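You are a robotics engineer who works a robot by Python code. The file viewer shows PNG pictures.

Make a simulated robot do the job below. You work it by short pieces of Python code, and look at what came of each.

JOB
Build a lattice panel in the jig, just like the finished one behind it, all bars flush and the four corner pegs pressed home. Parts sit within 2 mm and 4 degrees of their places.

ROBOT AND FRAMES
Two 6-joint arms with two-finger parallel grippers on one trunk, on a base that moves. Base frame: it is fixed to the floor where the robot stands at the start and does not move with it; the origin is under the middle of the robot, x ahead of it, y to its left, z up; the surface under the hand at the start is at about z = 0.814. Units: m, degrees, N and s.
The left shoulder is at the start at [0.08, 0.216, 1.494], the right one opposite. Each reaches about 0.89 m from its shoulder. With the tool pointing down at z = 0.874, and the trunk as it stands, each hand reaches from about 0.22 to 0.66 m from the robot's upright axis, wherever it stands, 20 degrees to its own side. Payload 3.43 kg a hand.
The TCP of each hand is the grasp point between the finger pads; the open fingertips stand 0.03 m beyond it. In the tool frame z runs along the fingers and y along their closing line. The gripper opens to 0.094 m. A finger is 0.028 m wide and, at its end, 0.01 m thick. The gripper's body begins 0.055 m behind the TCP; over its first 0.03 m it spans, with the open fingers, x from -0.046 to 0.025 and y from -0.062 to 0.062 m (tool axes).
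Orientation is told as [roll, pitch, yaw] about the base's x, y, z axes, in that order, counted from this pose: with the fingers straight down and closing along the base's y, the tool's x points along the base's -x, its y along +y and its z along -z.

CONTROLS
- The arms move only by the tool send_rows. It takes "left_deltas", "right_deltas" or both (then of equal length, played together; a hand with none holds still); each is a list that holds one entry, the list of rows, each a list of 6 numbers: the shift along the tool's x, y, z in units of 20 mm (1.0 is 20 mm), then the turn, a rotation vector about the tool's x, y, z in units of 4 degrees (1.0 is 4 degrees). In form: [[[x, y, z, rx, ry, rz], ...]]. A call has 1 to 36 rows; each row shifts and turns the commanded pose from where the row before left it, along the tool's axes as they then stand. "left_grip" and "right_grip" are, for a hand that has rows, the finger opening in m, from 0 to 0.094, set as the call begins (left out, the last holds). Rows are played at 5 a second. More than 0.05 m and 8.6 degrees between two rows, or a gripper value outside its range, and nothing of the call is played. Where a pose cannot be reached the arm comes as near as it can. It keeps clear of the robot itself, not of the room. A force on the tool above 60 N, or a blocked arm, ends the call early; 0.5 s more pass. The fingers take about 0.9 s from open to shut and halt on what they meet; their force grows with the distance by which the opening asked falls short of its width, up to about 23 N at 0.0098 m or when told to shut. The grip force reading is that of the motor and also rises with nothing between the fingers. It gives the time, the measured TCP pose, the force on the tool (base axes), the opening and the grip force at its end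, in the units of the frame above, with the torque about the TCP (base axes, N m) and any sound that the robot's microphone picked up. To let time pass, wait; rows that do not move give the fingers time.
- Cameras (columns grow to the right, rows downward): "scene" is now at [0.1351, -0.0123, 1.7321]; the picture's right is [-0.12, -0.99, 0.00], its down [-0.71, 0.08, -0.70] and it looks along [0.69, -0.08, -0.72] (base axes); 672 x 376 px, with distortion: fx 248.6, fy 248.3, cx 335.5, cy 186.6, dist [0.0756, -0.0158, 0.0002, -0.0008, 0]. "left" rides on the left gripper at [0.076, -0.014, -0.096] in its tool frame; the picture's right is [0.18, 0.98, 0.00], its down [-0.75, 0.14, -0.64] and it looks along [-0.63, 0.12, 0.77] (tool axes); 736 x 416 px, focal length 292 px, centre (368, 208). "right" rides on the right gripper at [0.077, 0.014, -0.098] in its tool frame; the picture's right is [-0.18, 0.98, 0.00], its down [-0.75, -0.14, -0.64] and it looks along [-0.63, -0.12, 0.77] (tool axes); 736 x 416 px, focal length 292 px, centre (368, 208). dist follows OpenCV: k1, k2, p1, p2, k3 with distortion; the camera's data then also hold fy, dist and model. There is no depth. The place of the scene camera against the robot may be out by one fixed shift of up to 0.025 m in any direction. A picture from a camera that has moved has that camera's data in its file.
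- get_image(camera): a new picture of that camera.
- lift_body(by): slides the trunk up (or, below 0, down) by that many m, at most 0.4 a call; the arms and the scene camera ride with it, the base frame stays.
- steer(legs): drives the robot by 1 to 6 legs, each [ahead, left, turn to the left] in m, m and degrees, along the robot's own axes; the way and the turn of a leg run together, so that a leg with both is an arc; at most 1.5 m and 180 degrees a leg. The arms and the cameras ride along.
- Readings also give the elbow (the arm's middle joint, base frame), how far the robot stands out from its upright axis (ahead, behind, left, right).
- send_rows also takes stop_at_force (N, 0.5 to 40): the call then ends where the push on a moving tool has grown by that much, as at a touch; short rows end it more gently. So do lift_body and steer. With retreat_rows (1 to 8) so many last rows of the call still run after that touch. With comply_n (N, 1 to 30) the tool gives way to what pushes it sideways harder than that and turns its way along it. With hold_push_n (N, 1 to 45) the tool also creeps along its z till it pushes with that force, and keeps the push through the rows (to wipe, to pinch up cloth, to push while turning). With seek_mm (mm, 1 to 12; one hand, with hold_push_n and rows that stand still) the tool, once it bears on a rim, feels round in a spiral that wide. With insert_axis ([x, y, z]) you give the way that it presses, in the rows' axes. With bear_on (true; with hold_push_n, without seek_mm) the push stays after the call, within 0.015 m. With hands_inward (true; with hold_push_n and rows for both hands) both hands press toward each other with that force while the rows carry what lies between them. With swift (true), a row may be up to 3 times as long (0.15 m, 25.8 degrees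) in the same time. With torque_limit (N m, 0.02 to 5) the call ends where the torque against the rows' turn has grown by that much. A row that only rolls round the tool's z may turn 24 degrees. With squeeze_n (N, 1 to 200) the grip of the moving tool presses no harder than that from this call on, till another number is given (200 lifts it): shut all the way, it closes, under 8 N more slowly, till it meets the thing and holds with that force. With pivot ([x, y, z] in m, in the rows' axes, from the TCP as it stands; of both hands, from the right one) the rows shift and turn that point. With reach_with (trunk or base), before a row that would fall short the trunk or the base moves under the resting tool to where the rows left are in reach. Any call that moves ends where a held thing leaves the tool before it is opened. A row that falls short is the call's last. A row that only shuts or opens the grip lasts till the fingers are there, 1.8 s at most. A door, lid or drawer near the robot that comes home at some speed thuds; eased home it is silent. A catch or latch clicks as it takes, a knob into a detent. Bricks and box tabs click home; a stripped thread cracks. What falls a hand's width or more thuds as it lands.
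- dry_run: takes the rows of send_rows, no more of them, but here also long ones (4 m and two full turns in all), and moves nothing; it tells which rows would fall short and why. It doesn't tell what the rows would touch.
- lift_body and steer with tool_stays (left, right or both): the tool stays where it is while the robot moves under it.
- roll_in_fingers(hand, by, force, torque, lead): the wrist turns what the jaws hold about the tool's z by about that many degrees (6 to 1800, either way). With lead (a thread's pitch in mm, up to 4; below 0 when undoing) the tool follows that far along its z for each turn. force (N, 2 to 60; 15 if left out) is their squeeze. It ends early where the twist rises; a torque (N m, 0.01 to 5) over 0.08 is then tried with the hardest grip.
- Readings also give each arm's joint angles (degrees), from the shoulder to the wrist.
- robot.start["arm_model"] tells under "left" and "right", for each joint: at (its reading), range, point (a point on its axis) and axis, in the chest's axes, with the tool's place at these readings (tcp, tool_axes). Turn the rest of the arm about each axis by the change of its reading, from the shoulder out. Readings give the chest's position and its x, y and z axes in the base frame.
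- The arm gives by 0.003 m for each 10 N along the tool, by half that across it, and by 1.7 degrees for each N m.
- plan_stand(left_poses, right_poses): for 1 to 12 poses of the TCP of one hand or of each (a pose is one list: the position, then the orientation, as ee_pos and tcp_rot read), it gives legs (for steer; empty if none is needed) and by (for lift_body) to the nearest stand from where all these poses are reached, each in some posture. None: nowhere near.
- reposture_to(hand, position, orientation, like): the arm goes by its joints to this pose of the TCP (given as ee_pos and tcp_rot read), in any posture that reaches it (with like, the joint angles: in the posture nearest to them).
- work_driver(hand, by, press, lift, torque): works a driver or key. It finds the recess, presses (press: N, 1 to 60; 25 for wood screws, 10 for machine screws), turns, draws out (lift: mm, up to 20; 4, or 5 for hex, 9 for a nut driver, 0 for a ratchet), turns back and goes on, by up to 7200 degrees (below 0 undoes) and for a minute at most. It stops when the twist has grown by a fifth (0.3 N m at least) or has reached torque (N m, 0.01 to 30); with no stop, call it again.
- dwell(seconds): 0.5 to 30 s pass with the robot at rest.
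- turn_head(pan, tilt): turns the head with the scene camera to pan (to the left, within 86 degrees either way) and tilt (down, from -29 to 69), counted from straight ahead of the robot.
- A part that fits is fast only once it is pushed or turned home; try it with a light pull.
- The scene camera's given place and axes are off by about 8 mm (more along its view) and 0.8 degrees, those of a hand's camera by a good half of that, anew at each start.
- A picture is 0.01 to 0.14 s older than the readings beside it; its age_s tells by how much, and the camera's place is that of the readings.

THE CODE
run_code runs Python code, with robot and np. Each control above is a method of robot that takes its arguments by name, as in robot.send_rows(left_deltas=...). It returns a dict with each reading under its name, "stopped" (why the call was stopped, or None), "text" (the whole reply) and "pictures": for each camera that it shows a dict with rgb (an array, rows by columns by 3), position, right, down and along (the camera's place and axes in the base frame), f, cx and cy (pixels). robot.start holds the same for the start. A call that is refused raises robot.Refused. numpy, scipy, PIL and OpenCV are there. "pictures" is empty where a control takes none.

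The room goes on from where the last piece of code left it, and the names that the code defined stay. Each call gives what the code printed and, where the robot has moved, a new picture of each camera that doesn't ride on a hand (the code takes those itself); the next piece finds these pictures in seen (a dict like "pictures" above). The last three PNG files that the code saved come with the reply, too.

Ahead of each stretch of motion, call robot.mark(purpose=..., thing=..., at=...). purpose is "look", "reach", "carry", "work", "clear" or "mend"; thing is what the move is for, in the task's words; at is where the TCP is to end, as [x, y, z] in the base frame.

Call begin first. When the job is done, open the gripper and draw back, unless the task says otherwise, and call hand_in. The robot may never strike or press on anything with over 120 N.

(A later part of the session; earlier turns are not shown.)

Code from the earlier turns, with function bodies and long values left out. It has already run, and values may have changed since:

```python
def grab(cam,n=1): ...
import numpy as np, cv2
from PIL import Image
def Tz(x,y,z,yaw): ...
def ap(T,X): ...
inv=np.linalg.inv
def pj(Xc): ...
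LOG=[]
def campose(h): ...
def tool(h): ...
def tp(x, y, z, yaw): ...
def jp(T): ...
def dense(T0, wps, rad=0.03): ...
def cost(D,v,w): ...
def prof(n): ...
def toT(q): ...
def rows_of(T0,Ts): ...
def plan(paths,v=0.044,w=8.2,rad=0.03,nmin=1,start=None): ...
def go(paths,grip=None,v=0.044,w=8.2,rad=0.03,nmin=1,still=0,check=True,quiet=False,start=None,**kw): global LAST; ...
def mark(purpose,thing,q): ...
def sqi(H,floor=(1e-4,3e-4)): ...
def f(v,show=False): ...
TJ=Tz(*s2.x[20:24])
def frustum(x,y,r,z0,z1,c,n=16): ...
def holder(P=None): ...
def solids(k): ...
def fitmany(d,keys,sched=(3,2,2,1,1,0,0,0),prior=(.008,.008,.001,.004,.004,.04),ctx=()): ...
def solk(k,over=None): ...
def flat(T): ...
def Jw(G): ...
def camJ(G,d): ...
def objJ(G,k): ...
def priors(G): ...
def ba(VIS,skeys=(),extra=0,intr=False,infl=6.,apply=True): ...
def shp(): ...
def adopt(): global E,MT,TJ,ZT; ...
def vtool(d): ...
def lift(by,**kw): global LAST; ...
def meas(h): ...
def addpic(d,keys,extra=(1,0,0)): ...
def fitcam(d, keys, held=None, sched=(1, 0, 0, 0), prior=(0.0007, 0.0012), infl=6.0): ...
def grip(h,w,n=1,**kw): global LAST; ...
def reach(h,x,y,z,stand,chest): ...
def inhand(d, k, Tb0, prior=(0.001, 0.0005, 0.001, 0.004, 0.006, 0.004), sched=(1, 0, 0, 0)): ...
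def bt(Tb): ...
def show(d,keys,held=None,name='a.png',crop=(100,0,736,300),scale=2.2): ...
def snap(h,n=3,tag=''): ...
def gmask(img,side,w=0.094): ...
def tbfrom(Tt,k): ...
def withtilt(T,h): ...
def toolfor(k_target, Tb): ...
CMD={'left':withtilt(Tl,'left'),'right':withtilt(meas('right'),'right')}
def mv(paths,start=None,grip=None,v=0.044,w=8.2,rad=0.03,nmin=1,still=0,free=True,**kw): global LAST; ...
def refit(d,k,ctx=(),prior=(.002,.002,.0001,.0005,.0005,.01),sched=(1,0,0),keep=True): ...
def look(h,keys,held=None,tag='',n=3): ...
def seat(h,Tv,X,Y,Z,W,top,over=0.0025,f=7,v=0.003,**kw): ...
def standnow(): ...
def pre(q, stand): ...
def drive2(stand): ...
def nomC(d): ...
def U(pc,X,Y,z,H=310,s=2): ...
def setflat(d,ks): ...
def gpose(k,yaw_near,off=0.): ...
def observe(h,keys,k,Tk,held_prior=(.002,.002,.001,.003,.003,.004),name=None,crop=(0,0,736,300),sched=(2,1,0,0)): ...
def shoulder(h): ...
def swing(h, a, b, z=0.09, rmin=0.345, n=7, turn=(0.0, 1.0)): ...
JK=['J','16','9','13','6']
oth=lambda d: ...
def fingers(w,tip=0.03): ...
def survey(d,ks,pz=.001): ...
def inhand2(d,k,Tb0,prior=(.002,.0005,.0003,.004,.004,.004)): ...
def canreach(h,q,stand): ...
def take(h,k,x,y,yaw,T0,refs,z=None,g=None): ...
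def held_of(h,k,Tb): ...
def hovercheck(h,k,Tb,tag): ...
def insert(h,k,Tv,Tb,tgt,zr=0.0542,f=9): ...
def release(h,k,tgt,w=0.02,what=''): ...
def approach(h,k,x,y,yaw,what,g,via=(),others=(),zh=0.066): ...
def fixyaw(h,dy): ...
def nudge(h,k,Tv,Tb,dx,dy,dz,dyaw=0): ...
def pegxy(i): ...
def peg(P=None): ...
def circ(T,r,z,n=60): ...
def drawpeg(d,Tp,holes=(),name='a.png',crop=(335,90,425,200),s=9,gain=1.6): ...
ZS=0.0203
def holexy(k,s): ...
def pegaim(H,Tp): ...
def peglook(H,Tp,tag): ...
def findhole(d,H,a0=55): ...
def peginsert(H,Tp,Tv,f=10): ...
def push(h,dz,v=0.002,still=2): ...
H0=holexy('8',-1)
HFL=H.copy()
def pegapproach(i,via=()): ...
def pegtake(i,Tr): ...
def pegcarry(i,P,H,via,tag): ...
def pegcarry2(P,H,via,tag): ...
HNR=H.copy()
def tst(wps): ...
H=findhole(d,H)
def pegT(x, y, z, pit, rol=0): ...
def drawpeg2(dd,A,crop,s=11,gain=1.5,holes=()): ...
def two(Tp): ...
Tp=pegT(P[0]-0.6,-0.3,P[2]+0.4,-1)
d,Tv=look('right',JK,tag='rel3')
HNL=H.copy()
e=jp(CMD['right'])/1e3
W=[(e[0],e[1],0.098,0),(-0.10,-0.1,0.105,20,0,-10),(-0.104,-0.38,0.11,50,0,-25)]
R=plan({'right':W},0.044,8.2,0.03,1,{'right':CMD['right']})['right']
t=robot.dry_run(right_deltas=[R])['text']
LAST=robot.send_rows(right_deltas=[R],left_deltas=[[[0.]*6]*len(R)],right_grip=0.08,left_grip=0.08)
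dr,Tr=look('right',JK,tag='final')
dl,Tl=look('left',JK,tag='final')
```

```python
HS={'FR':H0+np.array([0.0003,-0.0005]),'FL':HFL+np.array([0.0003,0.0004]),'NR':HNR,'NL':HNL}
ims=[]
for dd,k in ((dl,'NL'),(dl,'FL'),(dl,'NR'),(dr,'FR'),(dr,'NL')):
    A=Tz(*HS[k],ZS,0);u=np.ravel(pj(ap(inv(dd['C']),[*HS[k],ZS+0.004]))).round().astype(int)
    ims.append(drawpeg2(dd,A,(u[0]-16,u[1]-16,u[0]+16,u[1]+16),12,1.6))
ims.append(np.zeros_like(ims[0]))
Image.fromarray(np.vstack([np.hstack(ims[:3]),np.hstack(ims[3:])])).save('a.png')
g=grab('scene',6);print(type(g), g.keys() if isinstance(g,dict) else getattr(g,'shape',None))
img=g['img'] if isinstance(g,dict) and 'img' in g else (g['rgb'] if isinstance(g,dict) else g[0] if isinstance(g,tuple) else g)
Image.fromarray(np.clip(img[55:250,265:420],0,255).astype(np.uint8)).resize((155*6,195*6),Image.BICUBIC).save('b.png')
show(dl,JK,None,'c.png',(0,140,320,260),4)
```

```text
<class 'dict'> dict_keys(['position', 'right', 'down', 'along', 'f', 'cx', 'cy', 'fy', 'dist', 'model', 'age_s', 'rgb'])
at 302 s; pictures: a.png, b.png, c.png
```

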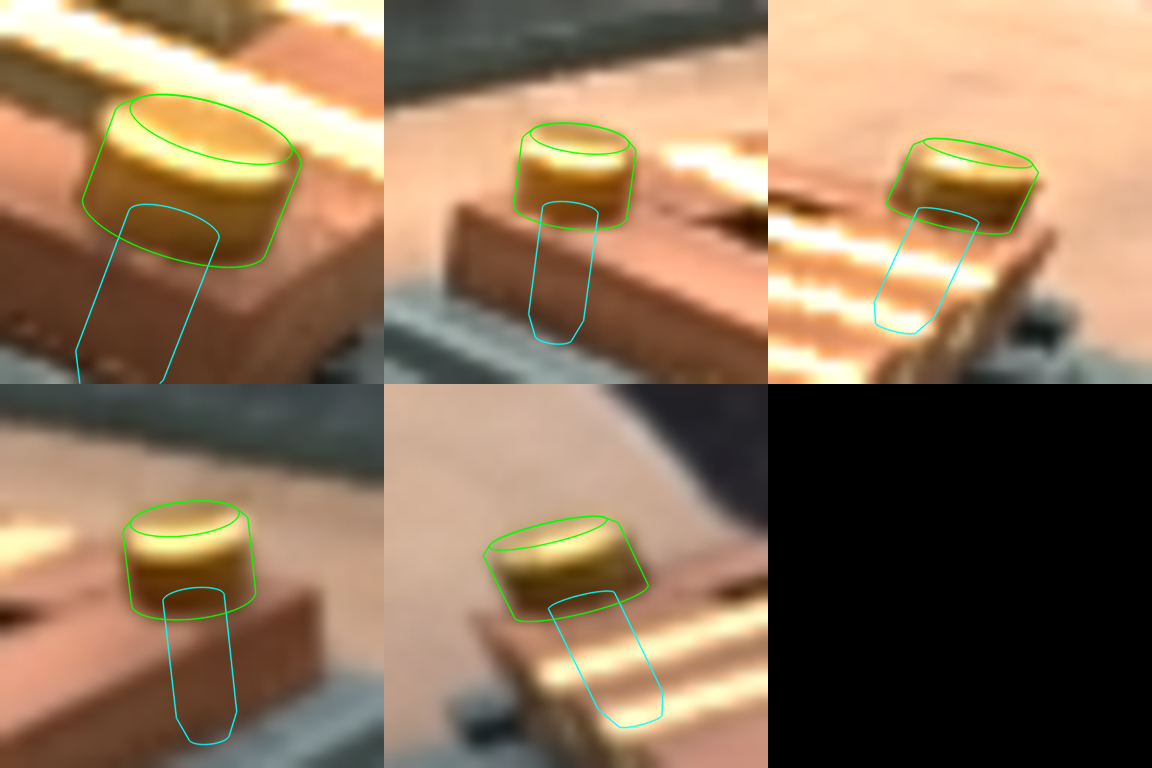

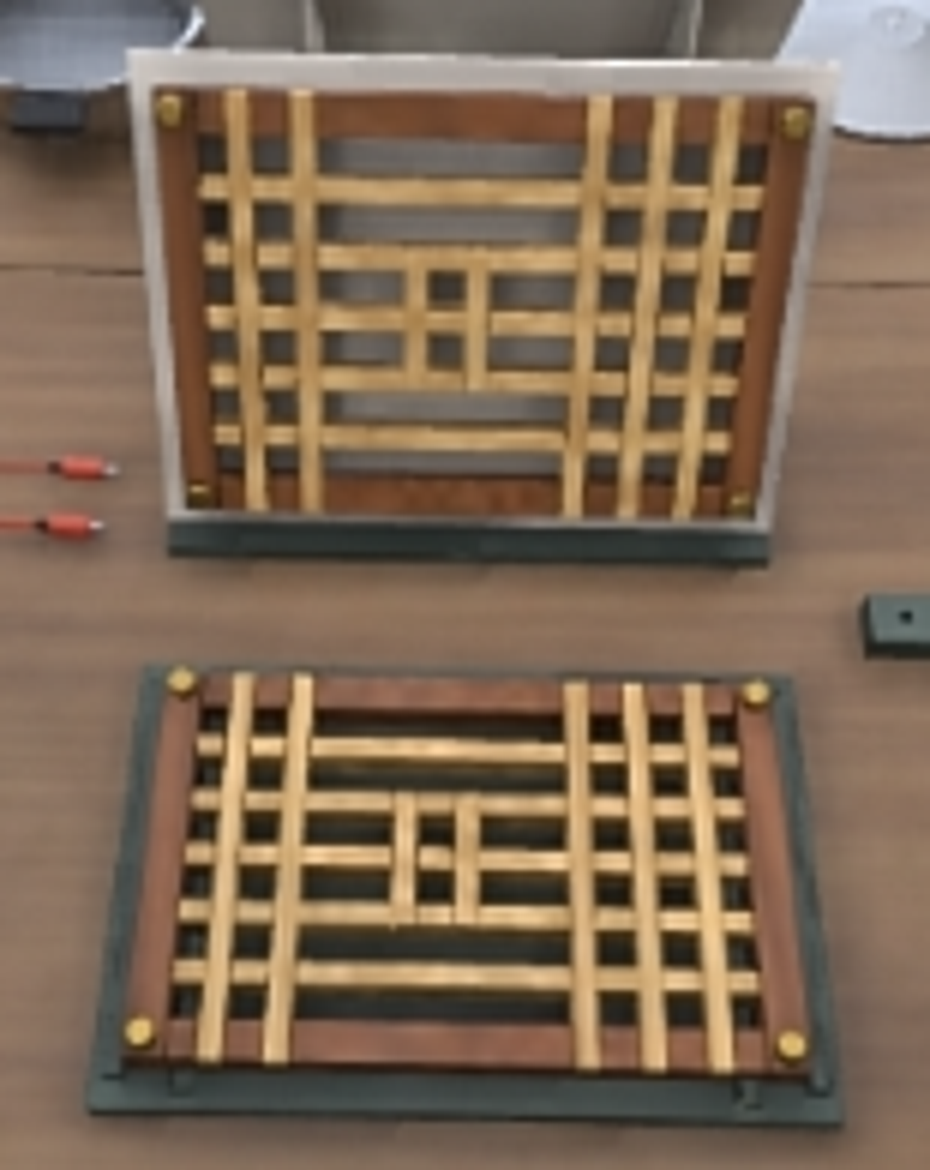

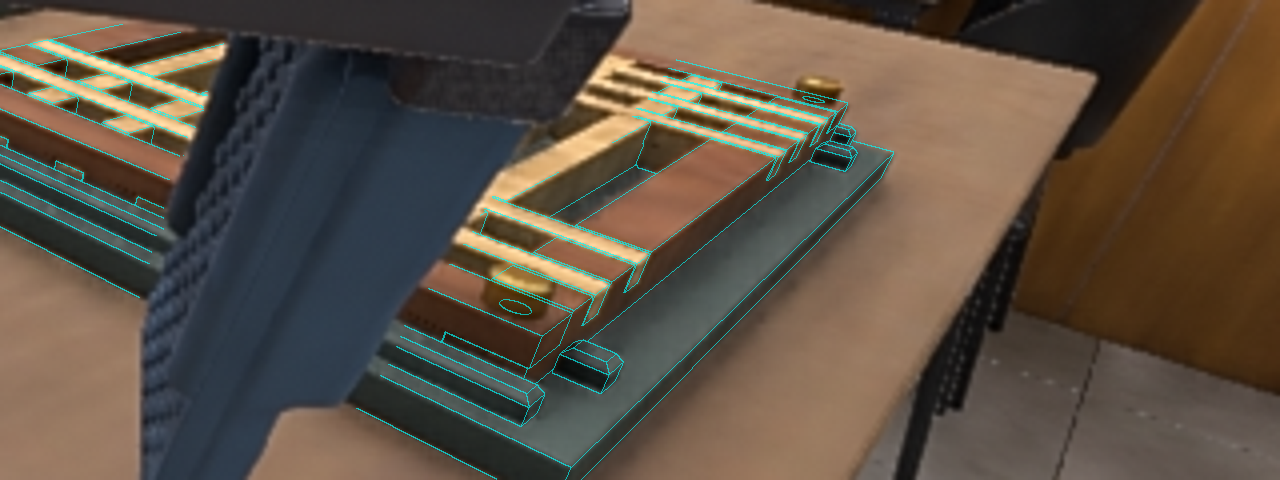

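Request:
hand_in()

```text
Handed in.
```

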